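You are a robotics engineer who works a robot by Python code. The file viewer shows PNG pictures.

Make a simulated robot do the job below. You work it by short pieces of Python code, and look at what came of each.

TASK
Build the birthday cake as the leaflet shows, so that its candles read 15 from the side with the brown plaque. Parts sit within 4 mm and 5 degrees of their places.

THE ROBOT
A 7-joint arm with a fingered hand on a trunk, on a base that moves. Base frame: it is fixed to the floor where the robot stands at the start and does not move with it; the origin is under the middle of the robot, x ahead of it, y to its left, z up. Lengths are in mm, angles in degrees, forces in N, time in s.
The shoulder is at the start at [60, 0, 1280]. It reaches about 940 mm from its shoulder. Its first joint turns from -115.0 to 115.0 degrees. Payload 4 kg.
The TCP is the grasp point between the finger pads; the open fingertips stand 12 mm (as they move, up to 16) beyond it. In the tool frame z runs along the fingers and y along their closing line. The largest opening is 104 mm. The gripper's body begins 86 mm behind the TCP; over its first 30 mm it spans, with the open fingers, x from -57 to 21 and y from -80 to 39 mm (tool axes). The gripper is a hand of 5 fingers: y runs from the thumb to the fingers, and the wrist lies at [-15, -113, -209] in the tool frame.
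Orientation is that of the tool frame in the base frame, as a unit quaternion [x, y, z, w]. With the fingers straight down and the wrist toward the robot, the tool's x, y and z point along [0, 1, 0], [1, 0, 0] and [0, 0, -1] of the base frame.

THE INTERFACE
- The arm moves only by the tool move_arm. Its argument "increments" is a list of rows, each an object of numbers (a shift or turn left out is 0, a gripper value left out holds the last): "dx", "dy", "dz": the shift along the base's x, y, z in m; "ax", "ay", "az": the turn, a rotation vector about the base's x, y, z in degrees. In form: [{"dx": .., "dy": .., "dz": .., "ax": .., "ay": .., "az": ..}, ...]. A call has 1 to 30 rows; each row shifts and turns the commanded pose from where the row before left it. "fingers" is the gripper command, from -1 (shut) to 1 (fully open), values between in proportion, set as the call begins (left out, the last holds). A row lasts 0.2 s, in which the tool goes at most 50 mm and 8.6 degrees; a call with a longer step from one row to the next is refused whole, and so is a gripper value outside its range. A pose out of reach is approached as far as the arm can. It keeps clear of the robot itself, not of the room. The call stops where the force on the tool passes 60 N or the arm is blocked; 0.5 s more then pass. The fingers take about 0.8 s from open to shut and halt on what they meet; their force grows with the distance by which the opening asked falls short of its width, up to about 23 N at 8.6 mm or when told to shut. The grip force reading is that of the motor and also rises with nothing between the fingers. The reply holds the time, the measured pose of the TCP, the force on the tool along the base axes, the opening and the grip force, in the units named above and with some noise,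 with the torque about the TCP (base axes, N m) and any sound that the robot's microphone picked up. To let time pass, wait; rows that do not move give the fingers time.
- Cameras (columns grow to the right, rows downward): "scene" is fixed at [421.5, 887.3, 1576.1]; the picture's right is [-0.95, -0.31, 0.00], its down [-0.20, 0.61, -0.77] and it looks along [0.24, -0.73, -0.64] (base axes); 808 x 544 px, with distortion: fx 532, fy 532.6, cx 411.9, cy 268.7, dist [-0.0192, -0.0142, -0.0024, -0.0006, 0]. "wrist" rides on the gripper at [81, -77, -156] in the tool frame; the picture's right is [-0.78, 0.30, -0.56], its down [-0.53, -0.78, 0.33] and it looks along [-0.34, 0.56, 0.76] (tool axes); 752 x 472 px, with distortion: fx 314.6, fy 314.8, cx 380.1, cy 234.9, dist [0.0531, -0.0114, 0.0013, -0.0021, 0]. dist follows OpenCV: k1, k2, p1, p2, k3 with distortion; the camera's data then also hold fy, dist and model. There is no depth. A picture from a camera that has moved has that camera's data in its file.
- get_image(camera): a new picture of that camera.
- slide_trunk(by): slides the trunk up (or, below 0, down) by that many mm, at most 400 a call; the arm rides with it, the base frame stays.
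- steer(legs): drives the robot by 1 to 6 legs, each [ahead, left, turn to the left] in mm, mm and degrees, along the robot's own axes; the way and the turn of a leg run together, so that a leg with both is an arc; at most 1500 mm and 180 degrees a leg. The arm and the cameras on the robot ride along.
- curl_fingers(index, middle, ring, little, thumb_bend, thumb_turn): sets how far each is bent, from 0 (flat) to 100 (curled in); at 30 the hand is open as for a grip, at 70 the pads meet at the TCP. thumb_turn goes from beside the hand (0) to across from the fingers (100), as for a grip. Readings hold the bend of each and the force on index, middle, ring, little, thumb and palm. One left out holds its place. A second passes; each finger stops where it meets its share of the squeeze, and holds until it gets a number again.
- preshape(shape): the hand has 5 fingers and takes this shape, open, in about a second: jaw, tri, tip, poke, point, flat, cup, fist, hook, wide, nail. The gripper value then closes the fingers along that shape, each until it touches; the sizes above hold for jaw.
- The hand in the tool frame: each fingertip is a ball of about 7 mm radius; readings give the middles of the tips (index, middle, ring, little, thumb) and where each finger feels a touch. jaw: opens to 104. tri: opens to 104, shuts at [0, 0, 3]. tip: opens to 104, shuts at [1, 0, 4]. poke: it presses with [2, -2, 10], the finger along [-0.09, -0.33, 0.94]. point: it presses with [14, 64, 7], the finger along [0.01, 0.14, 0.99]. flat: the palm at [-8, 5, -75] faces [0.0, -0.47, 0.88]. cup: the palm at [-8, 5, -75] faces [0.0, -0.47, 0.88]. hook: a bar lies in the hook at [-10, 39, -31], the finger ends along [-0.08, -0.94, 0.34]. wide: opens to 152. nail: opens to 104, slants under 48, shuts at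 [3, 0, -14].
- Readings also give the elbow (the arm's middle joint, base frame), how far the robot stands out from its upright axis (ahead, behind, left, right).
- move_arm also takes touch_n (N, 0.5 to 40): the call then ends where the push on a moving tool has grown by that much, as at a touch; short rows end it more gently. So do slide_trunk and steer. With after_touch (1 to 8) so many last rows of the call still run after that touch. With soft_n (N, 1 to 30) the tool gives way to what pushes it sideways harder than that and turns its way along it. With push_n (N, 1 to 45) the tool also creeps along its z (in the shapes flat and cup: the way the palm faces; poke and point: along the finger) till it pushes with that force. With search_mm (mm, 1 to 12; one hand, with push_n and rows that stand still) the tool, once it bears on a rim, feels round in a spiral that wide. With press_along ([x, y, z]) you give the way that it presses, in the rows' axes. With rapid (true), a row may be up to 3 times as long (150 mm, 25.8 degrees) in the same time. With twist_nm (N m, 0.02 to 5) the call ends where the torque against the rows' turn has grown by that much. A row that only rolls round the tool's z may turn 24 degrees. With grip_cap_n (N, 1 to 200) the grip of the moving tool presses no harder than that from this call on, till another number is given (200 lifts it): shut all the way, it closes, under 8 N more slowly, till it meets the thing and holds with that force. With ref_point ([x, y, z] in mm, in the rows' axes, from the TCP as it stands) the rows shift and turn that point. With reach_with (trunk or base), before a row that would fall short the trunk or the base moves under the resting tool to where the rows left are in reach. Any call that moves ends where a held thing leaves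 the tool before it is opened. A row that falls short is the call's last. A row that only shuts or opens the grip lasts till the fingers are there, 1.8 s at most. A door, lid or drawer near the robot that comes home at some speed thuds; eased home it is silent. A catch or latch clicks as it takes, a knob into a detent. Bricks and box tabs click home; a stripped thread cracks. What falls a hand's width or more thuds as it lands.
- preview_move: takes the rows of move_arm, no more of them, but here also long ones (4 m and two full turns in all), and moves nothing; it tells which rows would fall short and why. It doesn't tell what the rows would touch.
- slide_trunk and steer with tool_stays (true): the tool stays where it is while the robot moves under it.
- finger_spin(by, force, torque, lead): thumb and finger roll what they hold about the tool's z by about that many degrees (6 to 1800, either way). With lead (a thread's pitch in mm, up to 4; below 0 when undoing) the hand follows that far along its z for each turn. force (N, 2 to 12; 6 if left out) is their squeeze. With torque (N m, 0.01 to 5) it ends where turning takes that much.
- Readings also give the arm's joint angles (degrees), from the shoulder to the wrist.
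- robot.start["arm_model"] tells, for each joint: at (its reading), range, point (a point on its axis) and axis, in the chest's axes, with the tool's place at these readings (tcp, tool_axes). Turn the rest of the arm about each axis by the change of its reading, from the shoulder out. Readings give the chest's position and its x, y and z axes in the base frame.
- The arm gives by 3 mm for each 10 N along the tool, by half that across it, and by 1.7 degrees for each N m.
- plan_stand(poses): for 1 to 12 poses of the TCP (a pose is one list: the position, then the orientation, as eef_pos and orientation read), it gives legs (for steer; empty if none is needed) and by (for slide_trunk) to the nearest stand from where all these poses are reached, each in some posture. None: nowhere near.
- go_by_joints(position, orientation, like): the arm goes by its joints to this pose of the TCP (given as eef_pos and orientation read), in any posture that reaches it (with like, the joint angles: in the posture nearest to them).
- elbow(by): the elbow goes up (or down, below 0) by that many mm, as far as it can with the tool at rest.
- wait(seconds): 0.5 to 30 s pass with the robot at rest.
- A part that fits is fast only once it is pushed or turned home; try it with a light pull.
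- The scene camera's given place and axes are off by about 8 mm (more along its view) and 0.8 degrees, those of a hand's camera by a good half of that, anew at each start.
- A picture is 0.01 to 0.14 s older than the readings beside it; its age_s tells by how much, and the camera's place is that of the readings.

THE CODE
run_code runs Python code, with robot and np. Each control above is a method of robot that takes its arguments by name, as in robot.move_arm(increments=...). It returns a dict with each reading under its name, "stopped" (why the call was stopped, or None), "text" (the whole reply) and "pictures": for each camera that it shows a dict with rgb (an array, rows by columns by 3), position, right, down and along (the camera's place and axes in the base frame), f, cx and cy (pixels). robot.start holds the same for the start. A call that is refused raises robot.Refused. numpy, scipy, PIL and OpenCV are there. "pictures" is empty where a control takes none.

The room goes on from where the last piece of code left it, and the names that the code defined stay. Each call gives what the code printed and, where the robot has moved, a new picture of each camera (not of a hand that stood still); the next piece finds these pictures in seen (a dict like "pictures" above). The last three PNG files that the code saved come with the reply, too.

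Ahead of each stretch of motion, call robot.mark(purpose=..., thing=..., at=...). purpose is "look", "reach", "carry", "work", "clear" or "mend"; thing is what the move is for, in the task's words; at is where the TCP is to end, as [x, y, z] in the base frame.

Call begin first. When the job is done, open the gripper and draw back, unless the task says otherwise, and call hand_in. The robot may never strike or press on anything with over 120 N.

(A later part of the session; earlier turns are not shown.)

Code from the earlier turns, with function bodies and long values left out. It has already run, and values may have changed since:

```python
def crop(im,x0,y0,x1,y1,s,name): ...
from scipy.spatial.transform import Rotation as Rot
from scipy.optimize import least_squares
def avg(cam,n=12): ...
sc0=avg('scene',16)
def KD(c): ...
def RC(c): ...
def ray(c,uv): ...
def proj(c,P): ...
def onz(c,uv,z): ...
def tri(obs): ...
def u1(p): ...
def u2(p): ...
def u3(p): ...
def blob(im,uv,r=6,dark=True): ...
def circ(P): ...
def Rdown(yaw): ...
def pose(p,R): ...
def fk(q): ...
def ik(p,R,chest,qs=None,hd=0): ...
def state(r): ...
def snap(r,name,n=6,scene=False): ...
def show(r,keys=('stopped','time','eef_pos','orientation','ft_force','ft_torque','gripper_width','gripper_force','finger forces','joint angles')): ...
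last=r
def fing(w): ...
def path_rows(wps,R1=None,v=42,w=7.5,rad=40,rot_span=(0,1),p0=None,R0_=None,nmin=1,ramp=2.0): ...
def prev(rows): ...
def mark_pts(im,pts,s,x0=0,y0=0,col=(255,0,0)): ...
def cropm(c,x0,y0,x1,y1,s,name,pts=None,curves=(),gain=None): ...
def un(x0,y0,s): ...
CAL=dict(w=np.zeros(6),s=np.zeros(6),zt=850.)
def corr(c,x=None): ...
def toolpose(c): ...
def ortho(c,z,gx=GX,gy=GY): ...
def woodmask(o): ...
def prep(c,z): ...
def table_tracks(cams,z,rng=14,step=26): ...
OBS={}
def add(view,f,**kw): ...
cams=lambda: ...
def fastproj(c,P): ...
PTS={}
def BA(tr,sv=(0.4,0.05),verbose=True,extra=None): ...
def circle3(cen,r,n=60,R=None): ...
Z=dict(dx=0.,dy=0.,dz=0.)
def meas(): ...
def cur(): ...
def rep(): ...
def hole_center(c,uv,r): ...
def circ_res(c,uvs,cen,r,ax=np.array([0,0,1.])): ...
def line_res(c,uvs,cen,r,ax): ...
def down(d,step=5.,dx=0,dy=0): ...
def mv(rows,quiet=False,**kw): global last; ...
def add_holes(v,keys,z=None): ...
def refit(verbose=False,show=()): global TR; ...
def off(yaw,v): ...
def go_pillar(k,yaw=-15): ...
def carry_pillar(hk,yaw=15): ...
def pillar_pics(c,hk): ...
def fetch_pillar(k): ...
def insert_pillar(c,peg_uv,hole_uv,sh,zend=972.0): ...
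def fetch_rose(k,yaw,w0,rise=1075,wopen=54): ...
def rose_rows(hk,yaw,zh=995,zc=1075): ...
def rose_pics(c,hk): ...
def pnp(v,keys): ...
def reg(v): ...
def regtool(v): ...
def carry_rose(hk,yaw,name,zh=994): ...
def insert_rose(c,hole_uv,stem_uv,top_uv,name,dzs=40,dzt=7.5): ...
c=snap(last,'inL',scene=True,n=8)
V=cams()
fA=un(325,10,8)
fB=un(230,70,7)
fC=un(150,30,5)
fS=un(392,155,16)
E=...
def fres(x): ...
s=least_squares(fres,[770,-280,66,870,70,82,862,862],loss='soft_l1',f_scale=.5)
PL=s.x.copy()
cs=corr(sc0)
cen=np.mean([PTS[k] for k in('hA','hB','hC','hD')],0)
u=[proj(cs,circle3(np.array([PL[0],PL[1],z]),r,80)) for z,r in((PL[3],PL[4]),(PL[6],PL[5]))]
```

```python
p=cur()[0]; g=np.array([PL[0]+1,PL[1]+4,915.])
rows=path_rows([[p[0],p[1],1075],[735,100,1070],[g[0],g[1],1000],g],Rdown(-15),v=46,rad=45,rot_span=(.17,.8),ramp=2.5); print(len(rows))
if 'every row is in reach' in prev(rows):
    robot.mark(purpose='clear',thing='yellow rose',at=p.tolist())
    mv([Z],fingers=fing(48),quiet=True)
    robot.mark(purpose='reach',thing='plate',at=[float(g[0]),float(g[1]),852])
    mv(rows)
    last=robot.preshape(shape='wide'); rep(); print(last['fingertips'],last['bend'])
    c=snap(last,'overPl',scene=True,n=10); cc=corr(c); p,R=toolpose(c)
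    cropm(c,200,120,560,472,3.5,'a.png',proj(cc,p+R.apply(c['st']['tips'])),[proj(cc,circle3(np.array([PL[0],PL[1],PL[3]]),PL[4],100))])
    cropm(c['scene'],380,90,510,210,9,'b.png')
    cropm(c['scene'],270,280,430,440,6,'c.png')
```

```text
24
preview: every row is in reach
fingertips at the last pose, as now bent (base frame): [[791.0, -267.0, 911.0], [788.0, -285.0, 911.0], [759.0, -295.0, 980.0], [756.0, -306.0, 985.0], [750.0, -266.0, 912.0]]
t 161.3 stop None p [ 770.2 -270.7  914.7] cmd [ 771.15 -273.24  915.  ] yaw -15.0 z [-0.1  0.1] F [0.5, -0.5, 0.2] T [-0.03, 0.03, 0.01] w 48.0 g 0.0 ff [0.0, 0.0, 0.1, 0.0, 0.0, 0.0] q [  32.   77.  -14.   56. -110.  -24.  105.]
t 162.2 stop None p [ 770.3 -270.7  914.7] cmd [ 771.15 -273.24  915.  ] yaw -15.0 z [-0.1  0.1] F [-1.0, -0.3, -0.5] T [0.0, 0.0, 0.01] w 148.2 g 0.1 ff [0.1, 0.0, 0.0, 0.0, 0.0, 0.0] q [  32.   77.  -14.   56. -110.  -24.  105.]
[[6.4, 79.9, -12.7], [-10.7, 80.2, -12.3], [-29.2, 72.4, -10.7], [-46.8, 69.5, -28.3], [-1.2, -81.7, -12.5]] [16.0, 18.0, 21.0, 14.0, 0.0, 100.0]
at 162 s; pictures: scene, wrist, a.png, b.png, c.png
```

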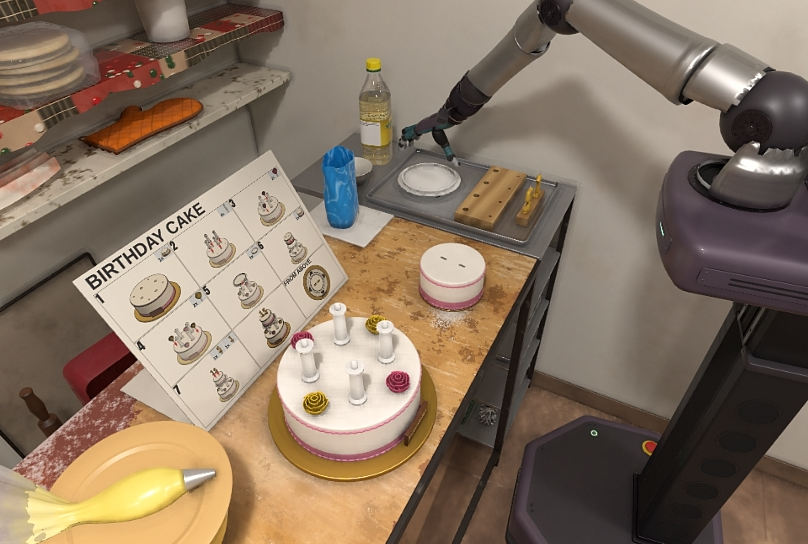

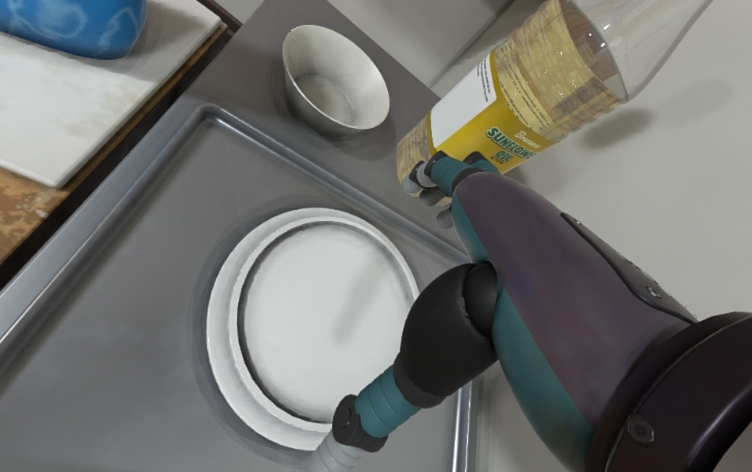

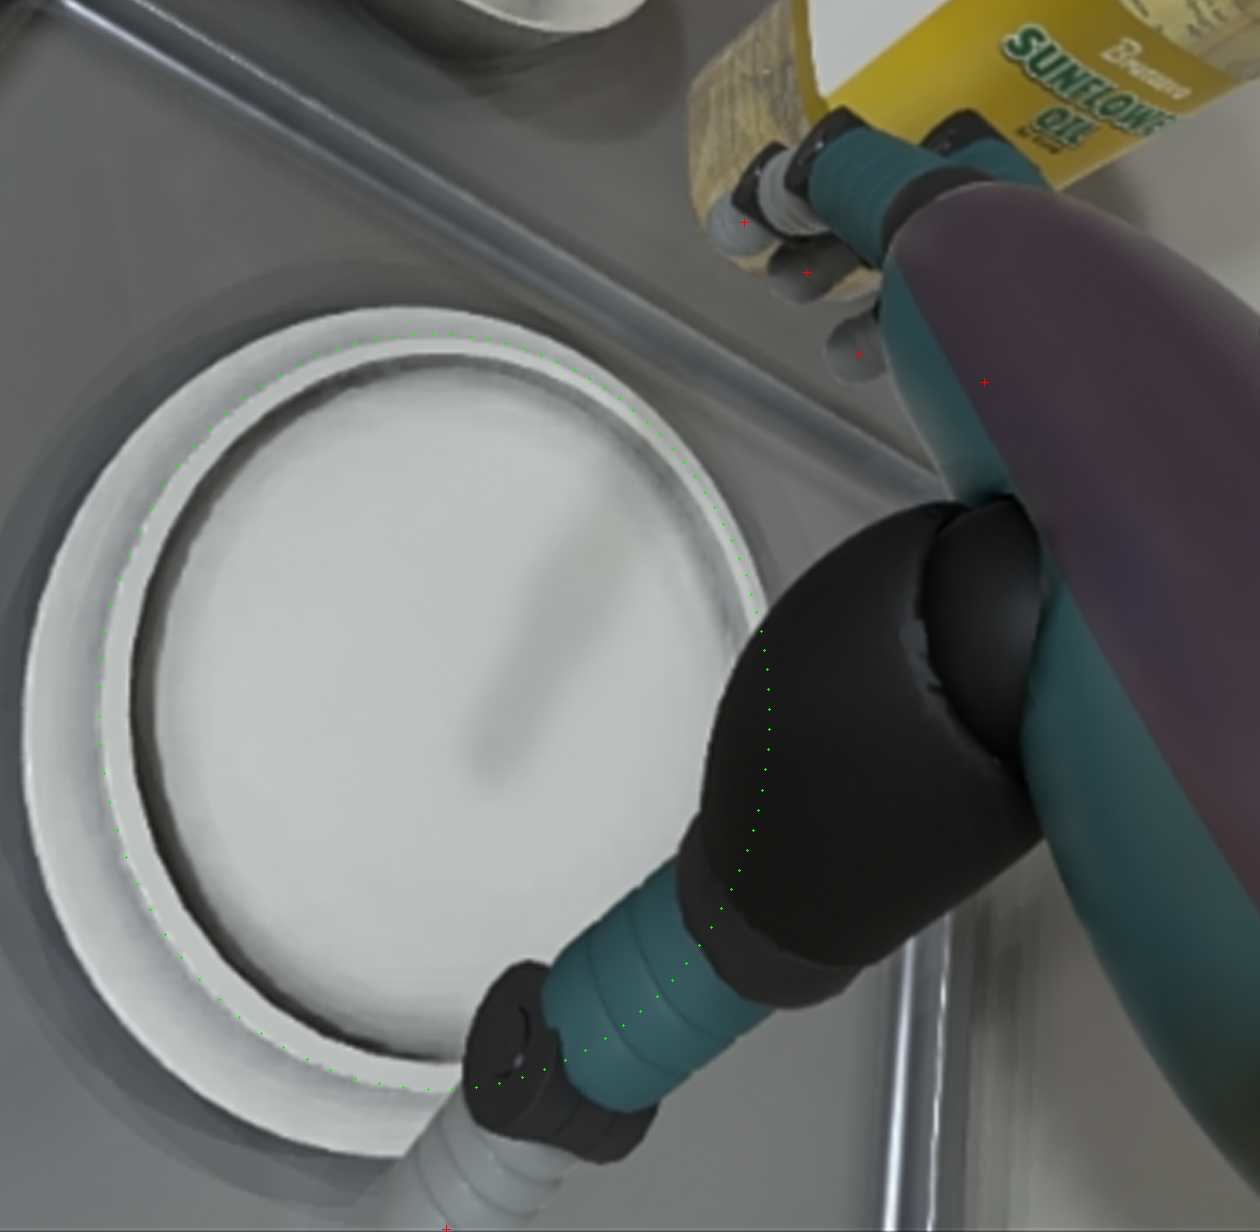

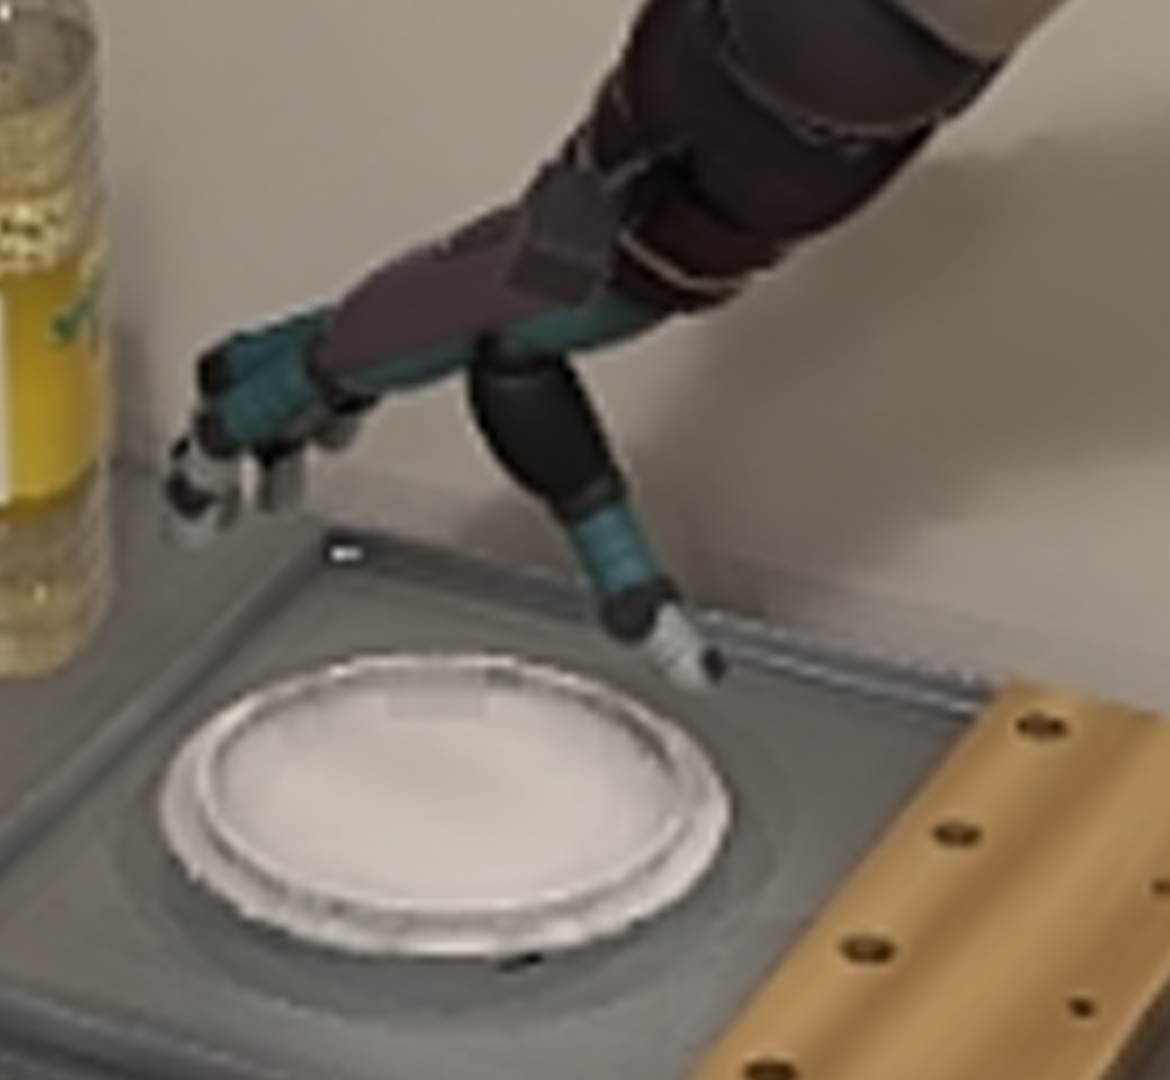

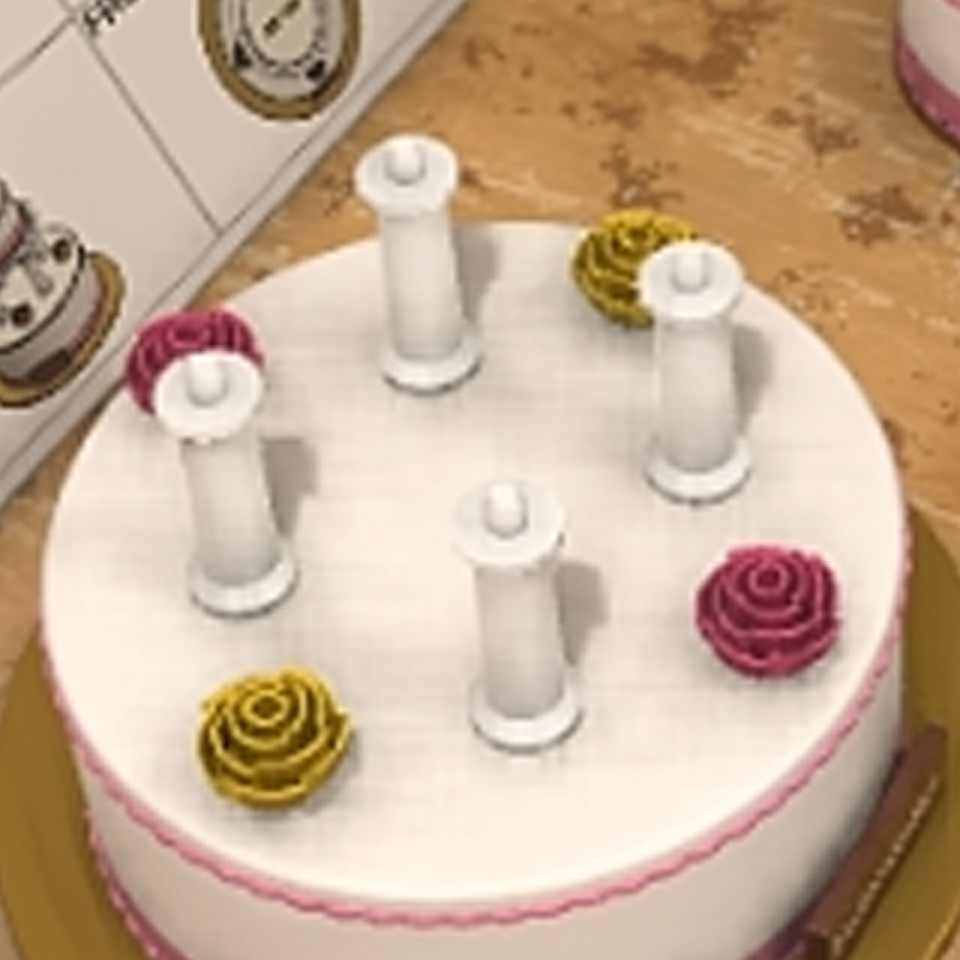

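```python
def onplane_tool(cam,uv,p,R,x):
    o=R.inv().apply(cam['position']-p); d=R.inv().apply(ray(cam,uv)); return o+d*(x-o[0])/d[0]
cs=corr(c['scene']); p,R=toolpose(c); f=un(380,90,9)
for n,uv,x in [('CMC',(500,350),3),('MCP',(595,500),1),('IP',(638,612),0),('tip',(692,660),-1),('iMCP',(322,365),8),('iPIP',(222,425),7),('iDIP',(190,487),7),('itip',(190,525),6.4)]:
    print(n,onplane_tool(cs,f(uv),p,R,x))
v=V['stand']; p1,R1=toolpose(v); f=un(480,0,5)
for n,uv,x in [('CMC',(545,290),3),('MCP',(563,418),1),('IP',(572,497),0),('tip',(577,545),0),('iMCP',(383,318),8),('iPIP',(326,428),8),('iDIP',(294,488),8),('itip',(281,517),8)]:
    print('open',n,onplane_tool(corr(v['scene']),f(uv),p1,R1,x))
fD=un(200,120,3.5)
E['inner'].append(('overPl',fD,[(130,700),(160,540),(260,410),(440,353),(600,405),(715,560),(150,830),(250,985),(400,1056)]))
E['flange'].append(('overPl',fD,[(22,730),(70,520),(200,375),(420,306),(600,350),(740,540)]))
E['outer'].append(('overPl',fD,[(103,740),(150,910),(270,1040),(420,1090)]))
E['floor'].append(('overPl',fD,[(450,366),(600,425)]))
V=cams()
def fres(x):
    r=[]; sh={n:x[8+3*i:11+3*i] for i,n in enumerate(['atr1','atp3','atp4','overPl'])}
    for (k,L),(rr,z) in zip(E.items(),[(x[2],x[3]),(x[4],x[3]),(x[5],x[6]),(x[2],x[7])]):
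        for n,f_,pts in L: r.append(circ_res(reg(V[n]),[f_(q) for q in pts],np.array([x[0],x[1],z])+sh[n],rr)/.4)
    return np.concatenate(r+[x[8:]/.8])
s=least_squares(fres,np.r_[PL,np.zeros(12)],loss='soft_l1'); print('cx,cy,rin,ztop,rout,rfl,zfl,zfloor',s.x[:8],s.x[8:],np.std(s.fun)); PL=s.x[:8].copy()
print('plate centre in tool',R.inv().apply(np.array([PL[0],PL[1],PL[3]])+s.x[17:20]-p))
cropm(V['stand'],300,340,420,440,9,'a.png')
cropm(V['nearK']['scene'],255,255,345,345,11,'b.png')
```

```text
CMC [  3.   -18.59 -90.87]
MCP [  1.   -48.58 -54.52]
IP [  0.   -63.   -24.69]
tip [ -1.   -79.98 -14.7 ]
iMCP [  8.    34.89 -74.52]
iPIP [  7.    68.86 -47.14]
iDIP [  7.    80.08 -25.01]
itip [  6.4   80.69 -12.71]
open CMC [  3.   -25.2  -96.27]
open MCP [  1.   -41.75 -48.13]
open IP [  0.   -51.64 -17.1 ]
open tip [  0.   -57.64   2.04]
open iMCP [  8.    32.75 -80.76]
open iPIP [  8.    47.69 -35.49]
open iDIP [ 8.   56.58 -9.57]
open itip [ 8.   59.99  3.14]
cx,cy,rin,ztop,rout,rfl,zfl,zfloor [ 769.81 -277.09   67.42  864.88   71.82   81.68  858.25  857.6 ] [-0.01  0.11 -0.27 -0.65 -0.16 -0.06  0.31 -0.12  1.56  0.23  0.17 -0.46] 1.951455714179442
plate centre in tool [-4.45  0.42 50.09]
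at 162 s; pictures: a.png, b.png
```

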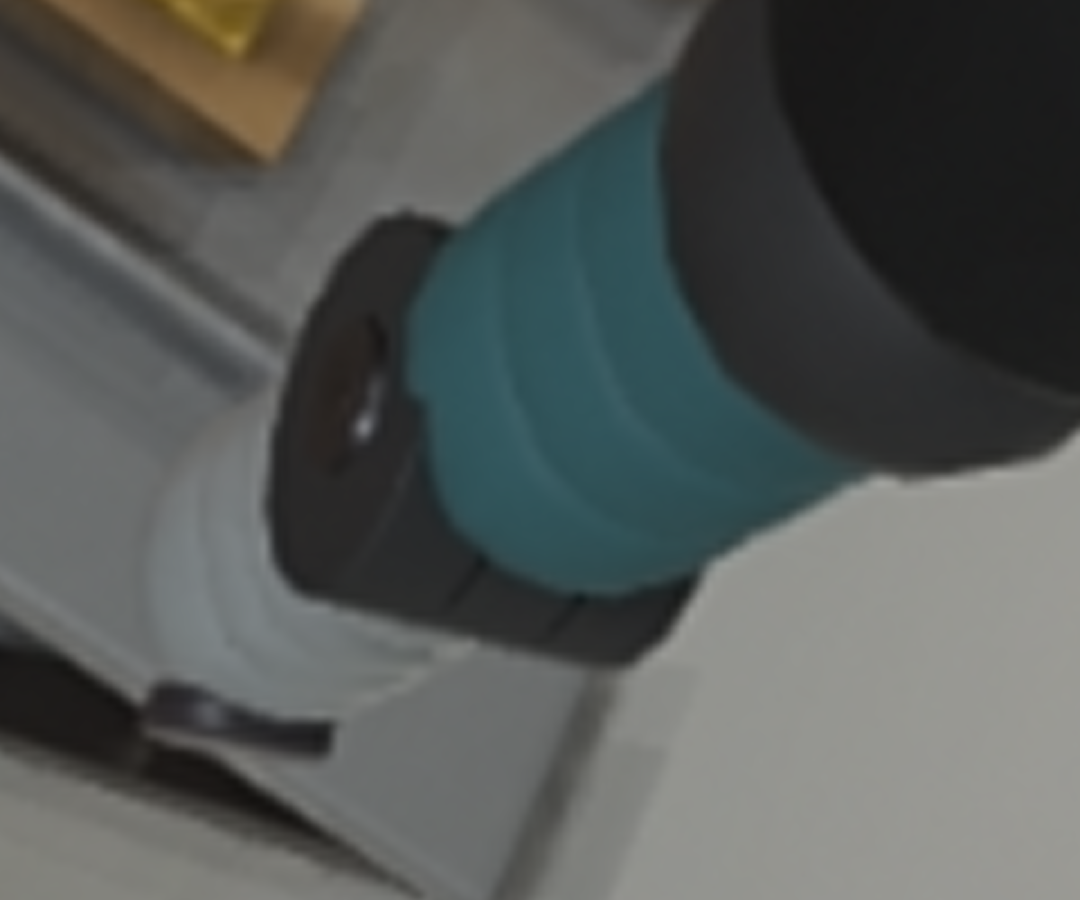

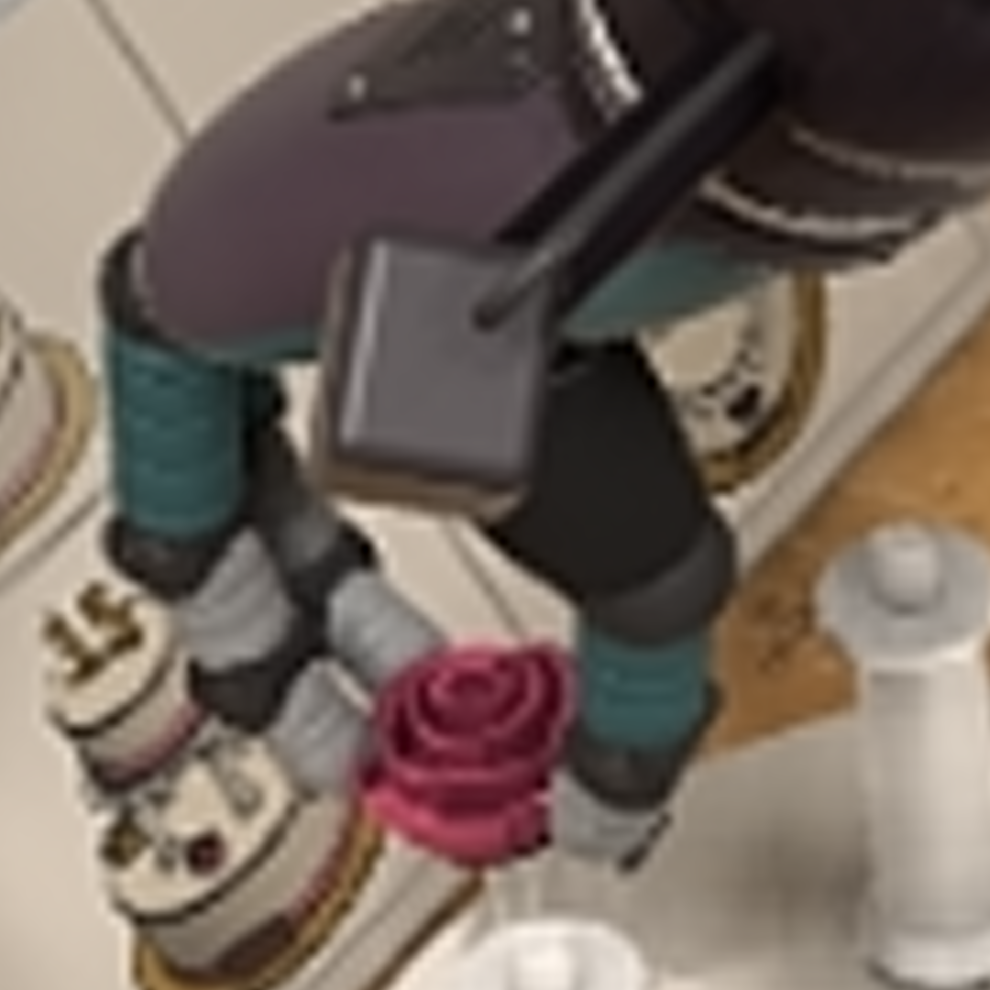

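```python
tgt=cur()[0]+[-0.4,-3.1,0]
robot.mark(purpose='reach',thing='plate',at=[float(tgt[0]),float(tgt[1]),868])
last=robot.curl_fingers(index=34,middle=34,ring=90,little=90,thumb_bend=35,thumb_turn=97); rep(); print(last['fingertips'],last['bend'])
T=np.array(last['fingertips'])
tilt=np.degrees(np.arctan2((T[0,2]+T[1,2])/2-T[4,2],(T[0,1]+T[1,1])/2-T[4,1])); print('tilt',tilt)
```

```text
t 163.7 stop None p [ 770.2 -270.7  914.7] cmd [ 771.15 -273.24  915.  ] yaw -15.0 z [-0.1  0.1] F [-0.2, 1.1, 0.4] T [0.01, 0.01, 0.01] w 117.9 g 0.0 ff [0.1, 0.1, 0.1, 0.0, 0.1, 0.0] q [  32.   77.  -14.   56. -110.  -24.  105.]
   | mean force: [-0.06, -0.17, -0.18]
[[6.5, 74.9, -6.4], [-10.2, 73.8, -4.3], [-33.8, 57.7, -5.8], [-51.8, 50.4, -15.7], [3.5, -57.9, 2.1]] [20.0, 22.0, 32.0, 36.0, 33.0, 96.0]
tilt -3.224218474265646
at 164 s; pictures: scene, wrist
```

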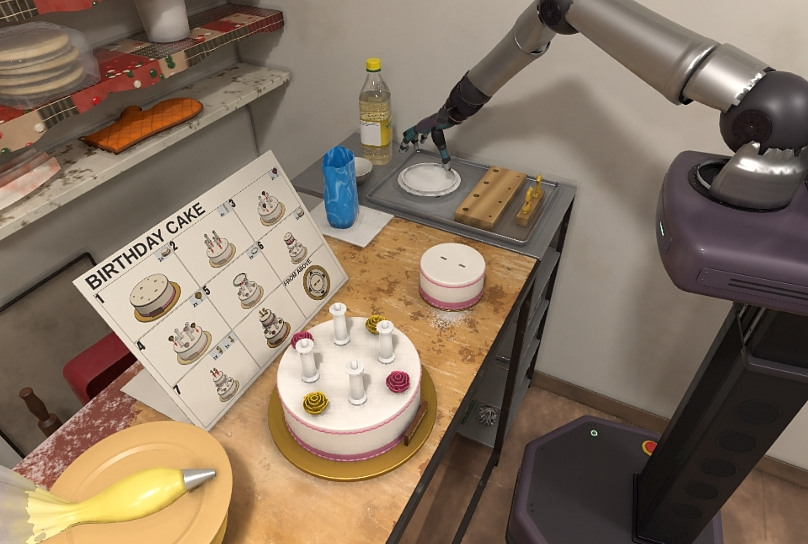

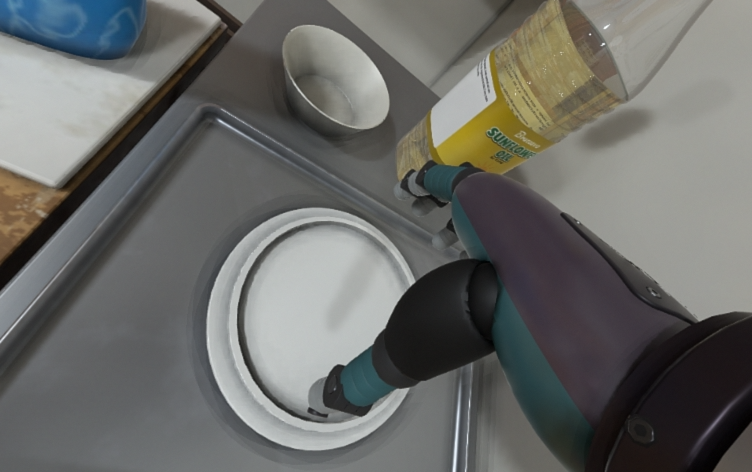

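```python
last=robot.wait(seconds=0.5); rep(); print(last['fingertips'],last['bend'],last['shape'])
```

```text
t 164.2 stop None p [ 770.2 -270.7  914.7] cmd [ 771.15 -273.24  915.  ] yaw -15.0 z [-0.1  0.1] F [-0.3, -0.7, 1.0] T [0.02, -0.01, 0.02] w 115.7 g 0.2 ff [0.0, 0.0, 0.1, 0.1, 0.0, 0.1] q [  32.   77.  -14.   56. -110.  -24.  105.]
   | mean force: [-0.28, -0.07, -0.04]
[[6.2, 71.7, -4.7], [-10.7, 67.8, -1.0], [-32.6, 50.0, -3.7], [-53.3, 43.8, -12.9], [4.4, -58.8, 1.4]] [22.0, 25.0, 38.0, 42.0, 37.0, 96.0] fingers
at 164 s; pictures: scene, wrist
```

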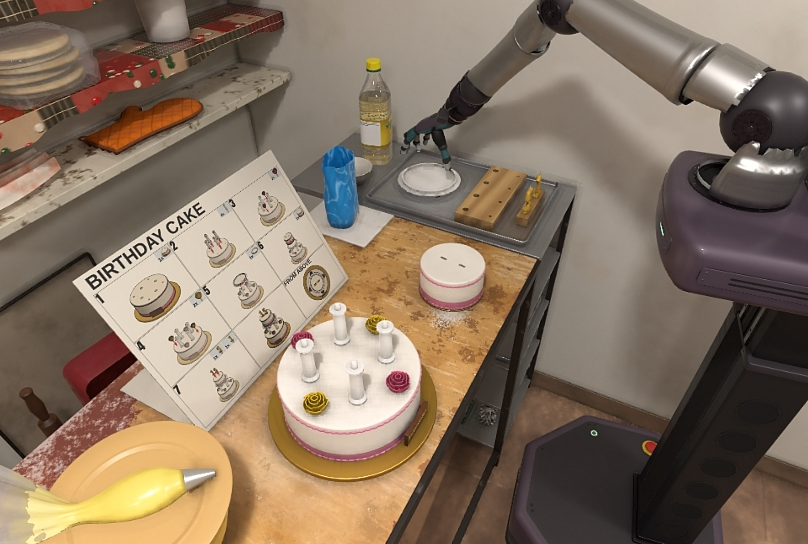

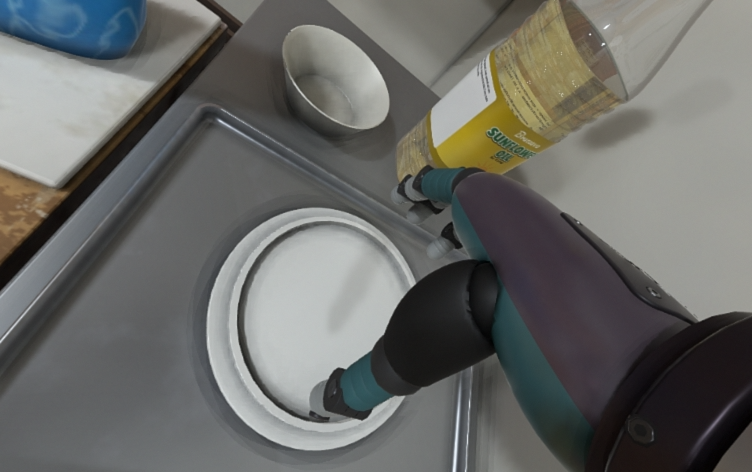

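```python
mv(path_rows([cur()[0]+[-0.4,-3.1,-22]],v=5,ramp=1.5),grip_cap_n=22); print(last['fingertips'],last['bend'],last['shape'])
c=snap(last,'nearPl',scene=True,n=6); cc=corr(c); p,R=toolpose(c)
cropm(c,200,120,560,472,3.5,'a.png',proj(cc,p+R.apply(c['st']['tips'])),[proj(cc,circle3(np.array([PL[0],PL[1],PL[3]]),PL[2],100))])
cropm(c['scene'],380,90,510,210,9,'b.png')
```

```text
t 166.1 stop None p [ 770.9 -273.7  893.5] cmd [ 770.75 -276.34  893.  ] yaw -15.0 z [-0.1  0.1] F [0.1, 0.3, -0.1] T [0.0, 0.03, -0.01] w 92.8 g 0.0 ff [0.0, 0.0, 0.1, 0.0, 0.0, 0.1] q [  32.   81.  -14.   53. -110.  -24.  104.]
[[6.2, 53.7, 3.7], [-11.5, 53.6, 5.0], [-24.6, -8.8, -28.4], [-35.1, -8.0, -20.3], [4.5, -52.4, 2.7]] [34.0, 34.0, 82.0, 77.0, 37.0, 96.0] fingers
at 166 s; pictures: scene, wrist, a.png, b.png
```

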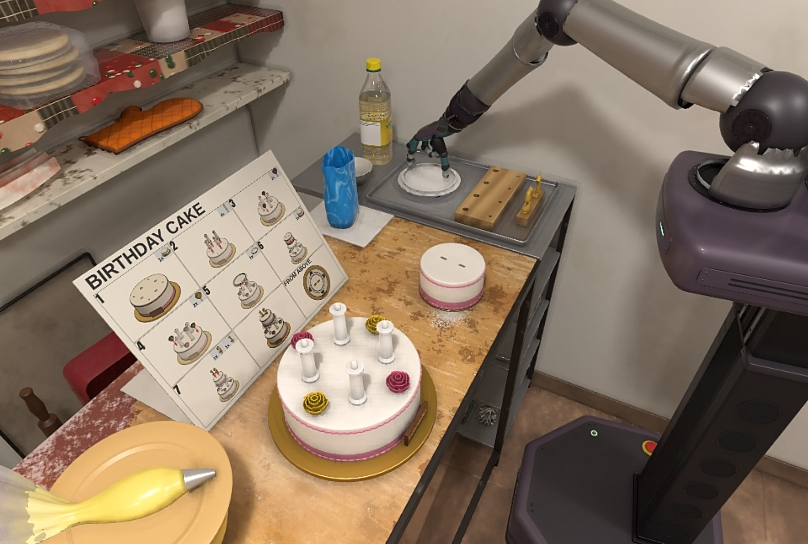

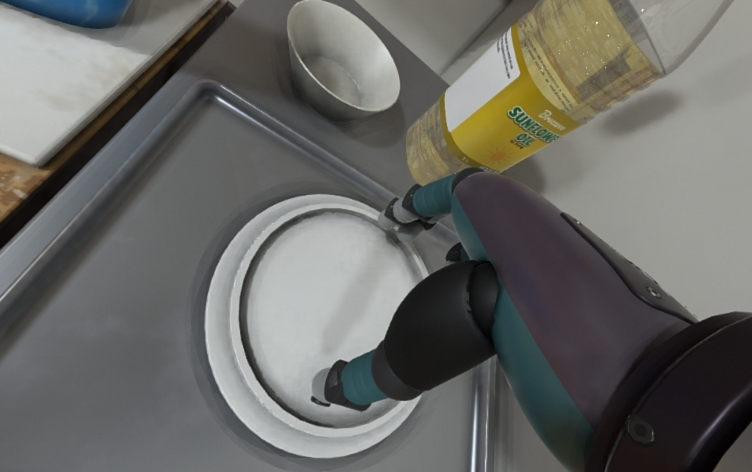

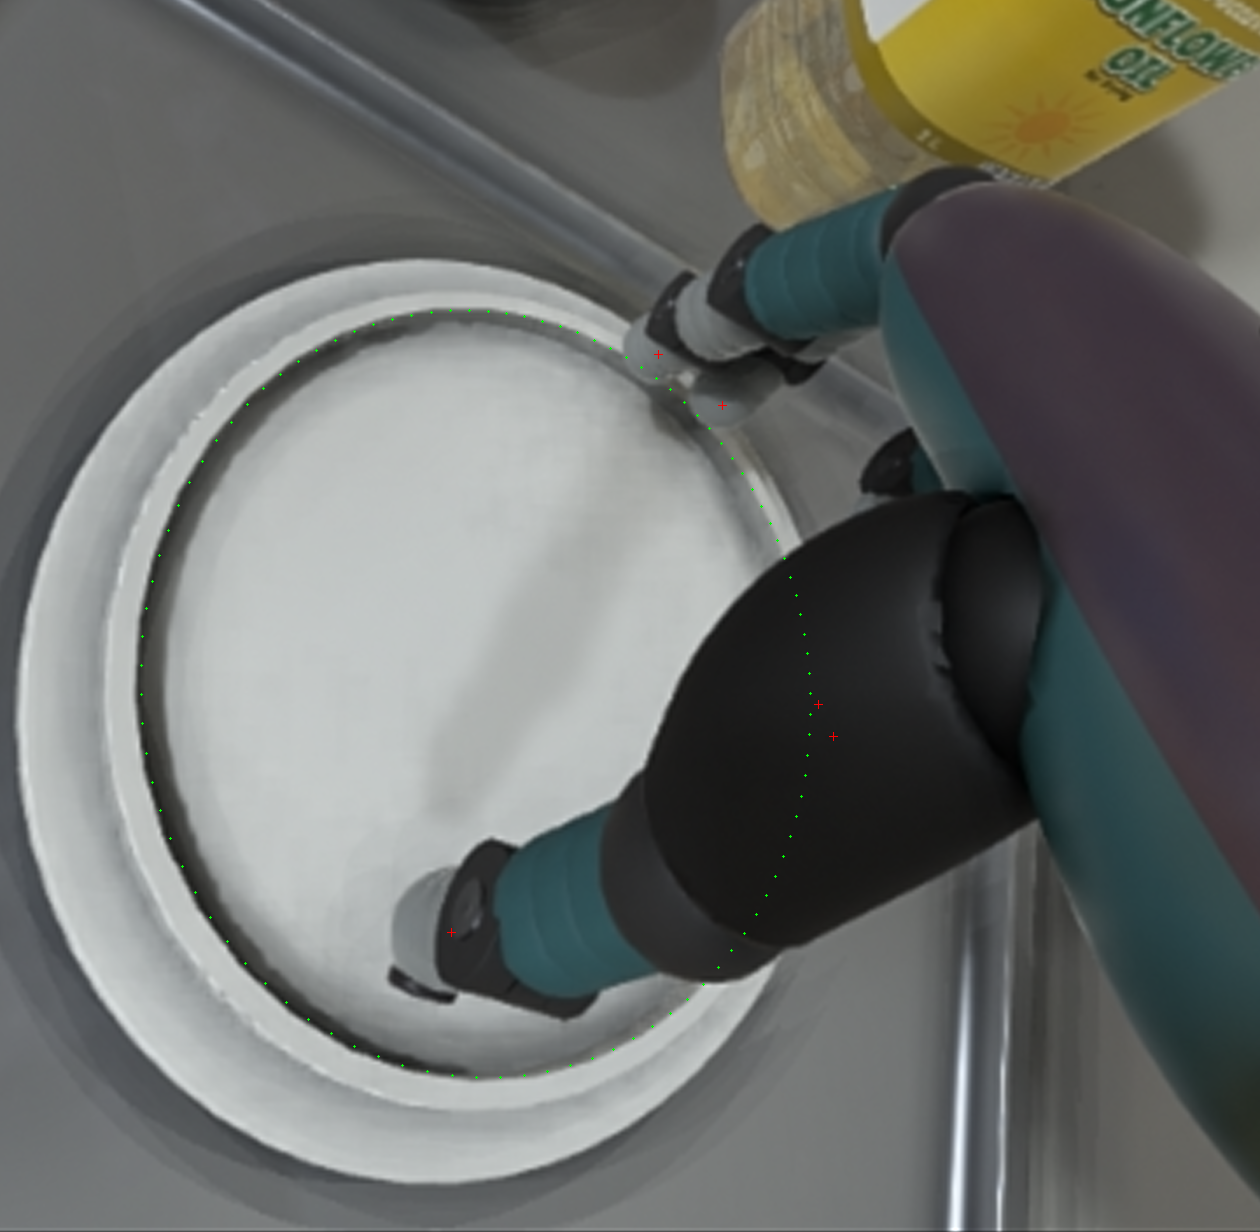

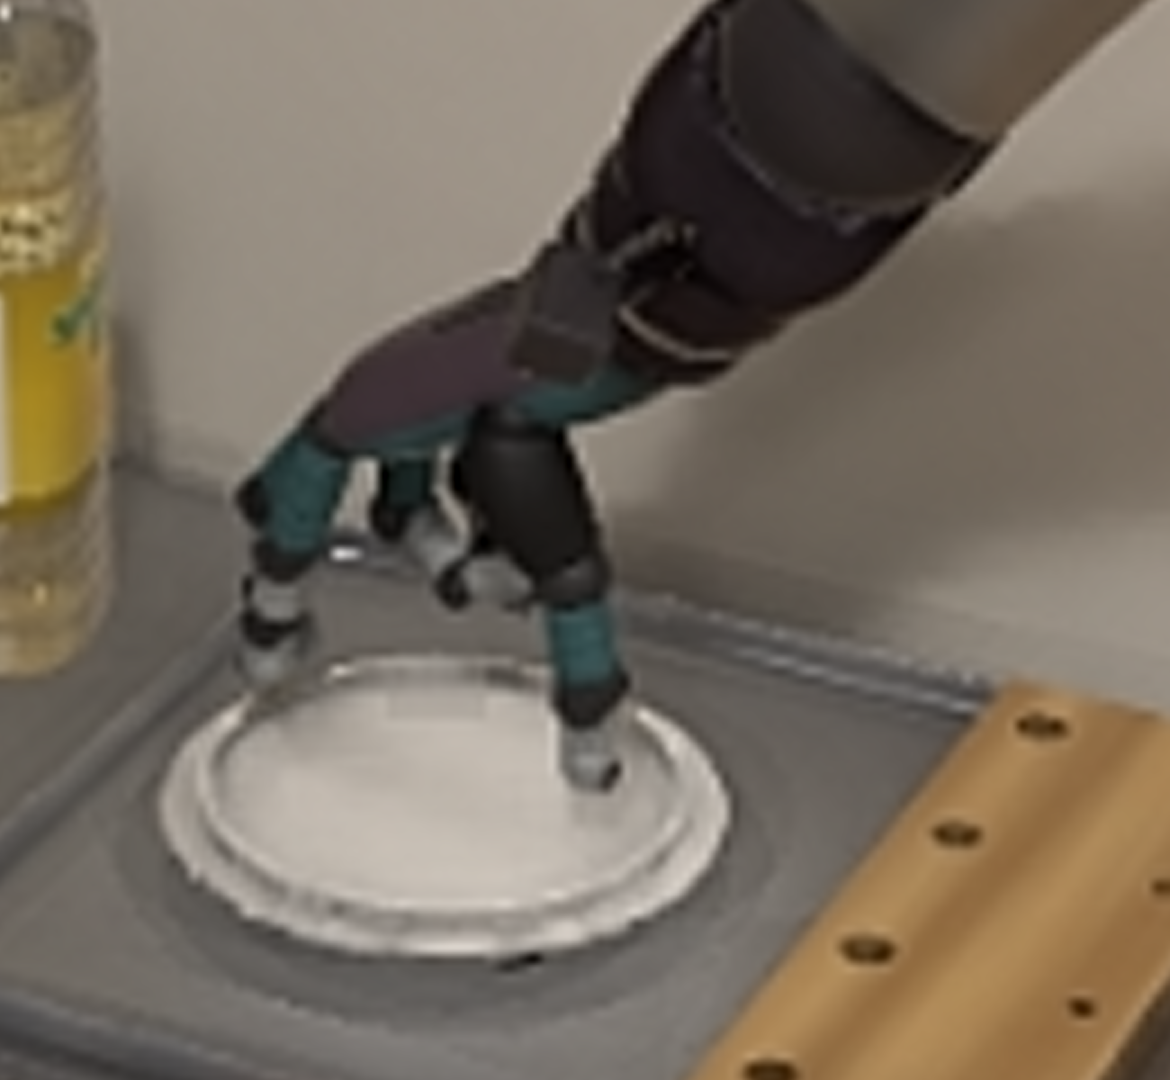

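```python
def tilt_to(n):
    n=np.array(n,float); n/=np.linalg.norm(n); ax=np.cross(n,[0,0,1.]); return Rot.from_rotvec(ax/np.linalg.norm(ax)*np.arccos(n[2]))
Rpl=Rdown(-15)*tilt_to([0.052,-0.011,1]); print(Rpl.apply([[6.2,53.7,3.7],[-11.5,53.6,5.0],[4.5,-52.4,2.7]]))
rows=path_rows([cur()[0]+[-1.1,-2,-14]],Rpl,v=5,ramp=0.5)+down(14,2.5)
robot.mark(purpose='reach',thing='plate',at=[769.6,-278.3,868])
mv(rows,touch_n=3); print(last['fingertips'],last['bend'])
c=snap(last,'atPl',scene=True,n=6); cc=corr(c); p,R=toolpose(c)
cropm(c,200,120,560,472,3.5,'a.png',proj(cc,p+R.apply(c['st']['tips'])),[proj(cc,circle3(np.array([PL[0],PL[1],PL[3]]),PL[2],100))])
cropm(c['scene'],380,100,490,210,10,'b.png')
```

```text
[[ 53.46  -8.1   -3.43]
 [ 48.78 -25.21  -3.81]
 [-49.46  17.74  -3.51]]
t 168.7 stop stopped in row 9: the force on the tool changed by as much as was asked; the commanded pose now lies on the row's line, as far along as the tool got p [ 769.1 -276.5  870.5] cmd [ 769.65 -278.34  870.47] yaw -14.9 z [-0.  -2.8] F [-0.8, 1.9, 2.8] T [0.01, 0.02, -0.02] w 91.6 g 1.4 ff [0.0, 1.1, 0.1, 0.0, 1.3, 0.1] q [  33.   83.  -12.   53. -107.  -19.   98.]
   | touch: [-, [-8.0, 57.2, 11.6], -, -, [4.9, -52.1, 9.9]]
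   | stopped in row 9: the force on the tool changed by as much as was asked; the commanded pose now lies on the row's line, as far along as the tool got
[[6.2, 53.7, 3.7], [-11.5, 55.3, 5.2], [-23.9, -16.5, -43.9], [-33.9, -16.0, -41.9], [4.6, -53.0, 4.2]] [34.0, 33.0, 90.0, 87.0, 34.0, 95.0]
at 169 s; pictures: scene, wrist, a.png, b.png
```

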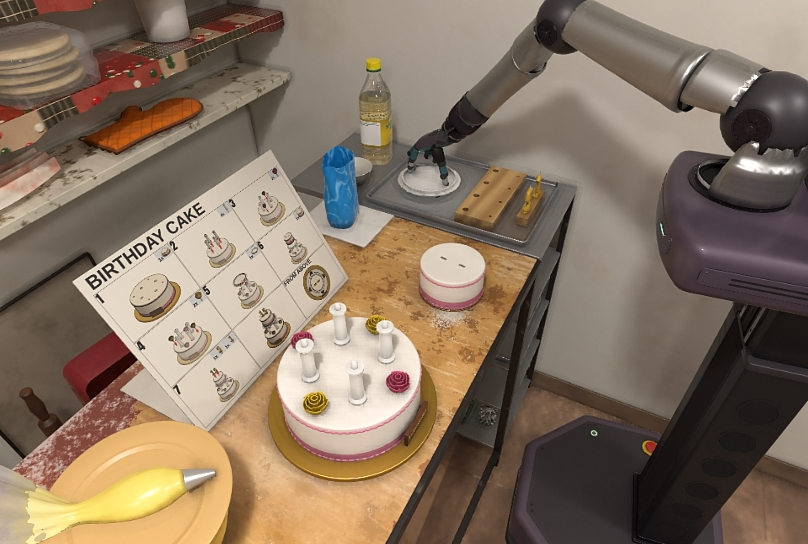

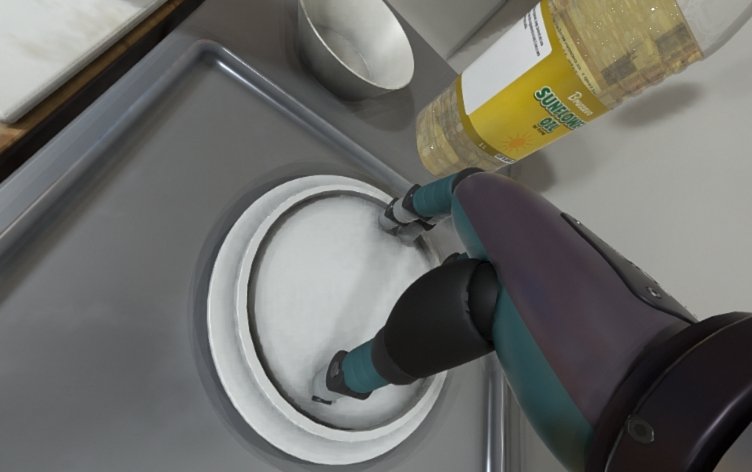

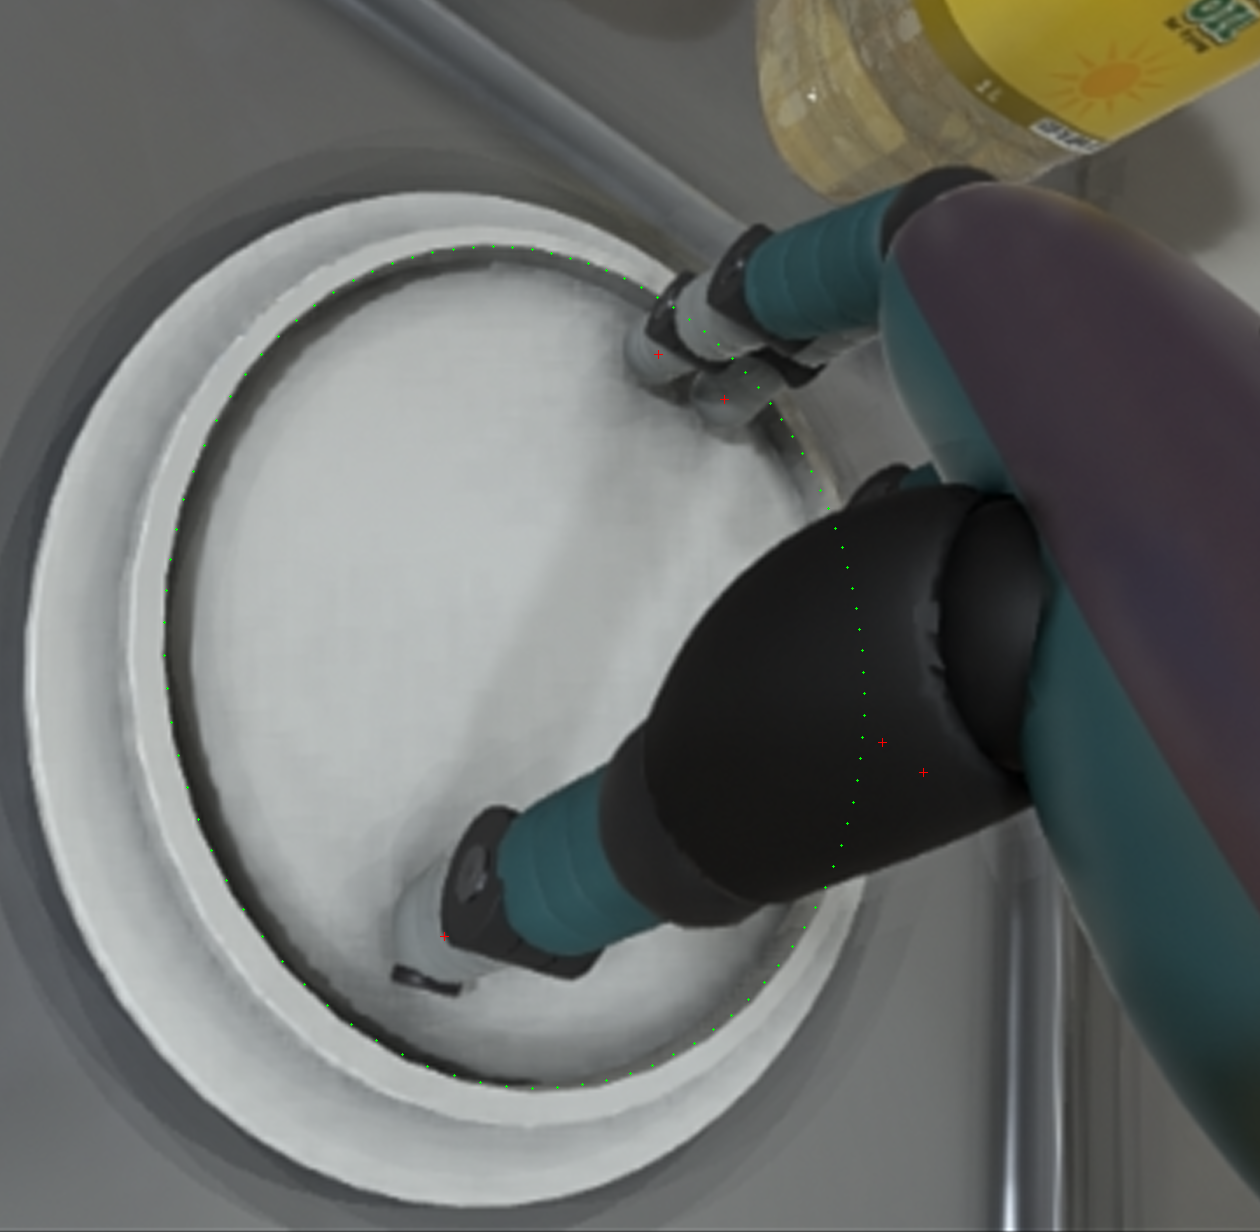

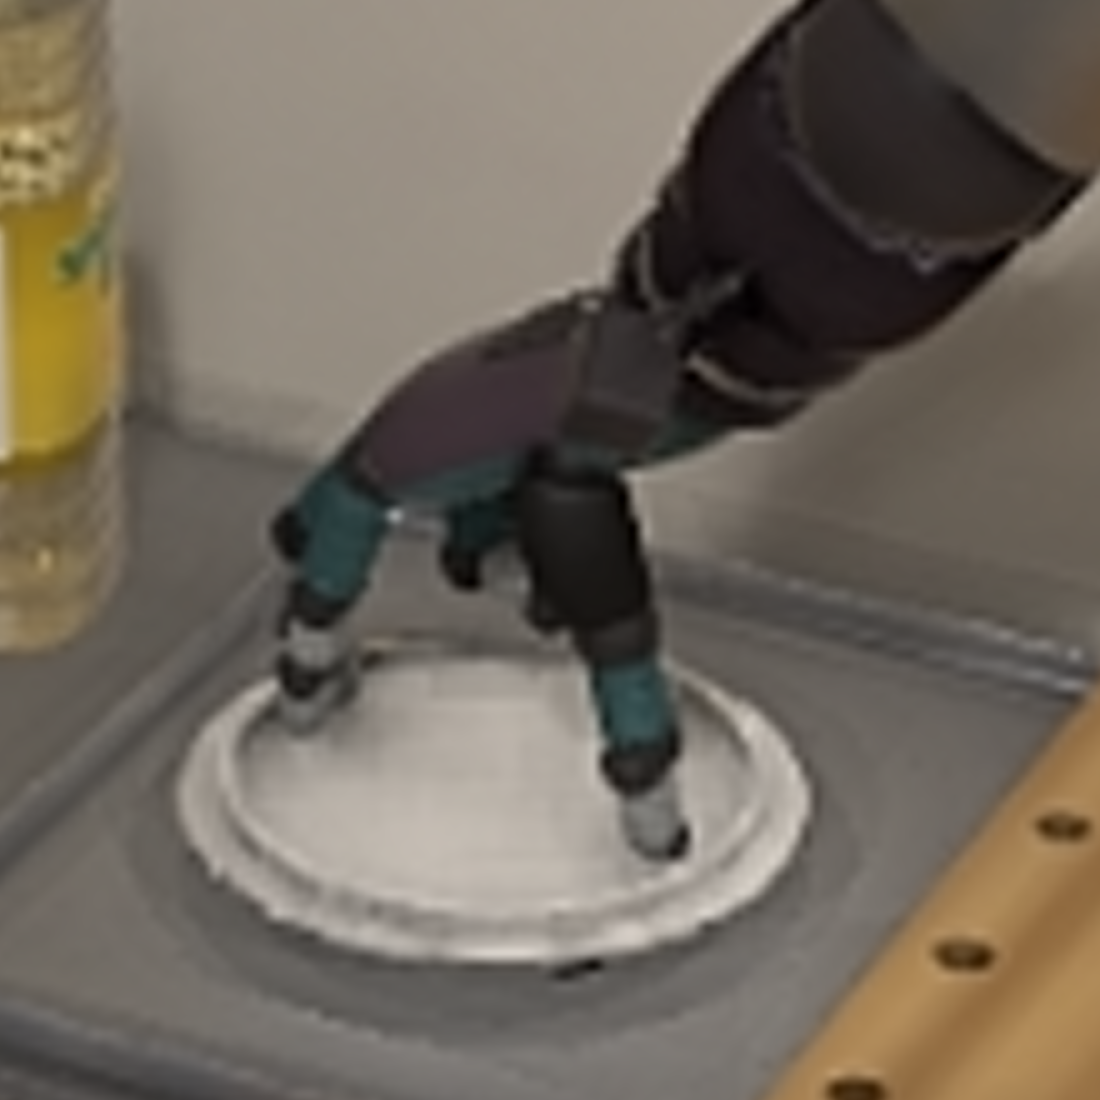

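```python
robot.mark(purpose='reach',thing='plate',at=cur()[0].tolist())
last=robot.curl_fingers(index=25,middle=25,thumb_bend=24); rep(); print(last['fingertips'],last['bend'])
c=snap(last,'gPl',scene=True,n=6); cc=corr(c); p,R=toolpose(c)
cropm(c,200,120,560,472,3.5,'a.png',proj(cc,p+R.apply(c['st']['tips'])),[proj(cc,circle3(np.array([PL[0],PL[1],PL[3]]),PL[2],100))])
cropm(c['scene'],380,100,490,210,10,'b.png')
```

```text
t 170.2 stop None p [ 769.6 -277.4  868.7] cmd [ 769.65 -278.34  870.47] yaw -14.9 z [-0.  -2.8] F [0.6, -0.7, 0.2] T [0.02, 0.03, 0.01] w 103.8 g 1.1 ff [0.1, 0.8, 0.0, 0.0, 1.6, 0.0] q [  33.   83.  -11.   53. -107.  -19.   98.]
   | mean force: [-0.38, 0.05, 1.7]
   | touch: [-, [-12.2, 70.0, 5.1], -, -, [7.1, -60.0, 9.2]]
[[6.6, 61.6, 0.8], [-11.3, 63.6, 3.8], [-23.9, -16.5, -43.9], [-34.0, -14.7, -48.6], [6.4, -56.7, 3.9]] [27.0, 27.0, 90.0, 90.0, 33.0, 97.0]
at 170 s; pictures: scene, wrist, a.png, b.png
```

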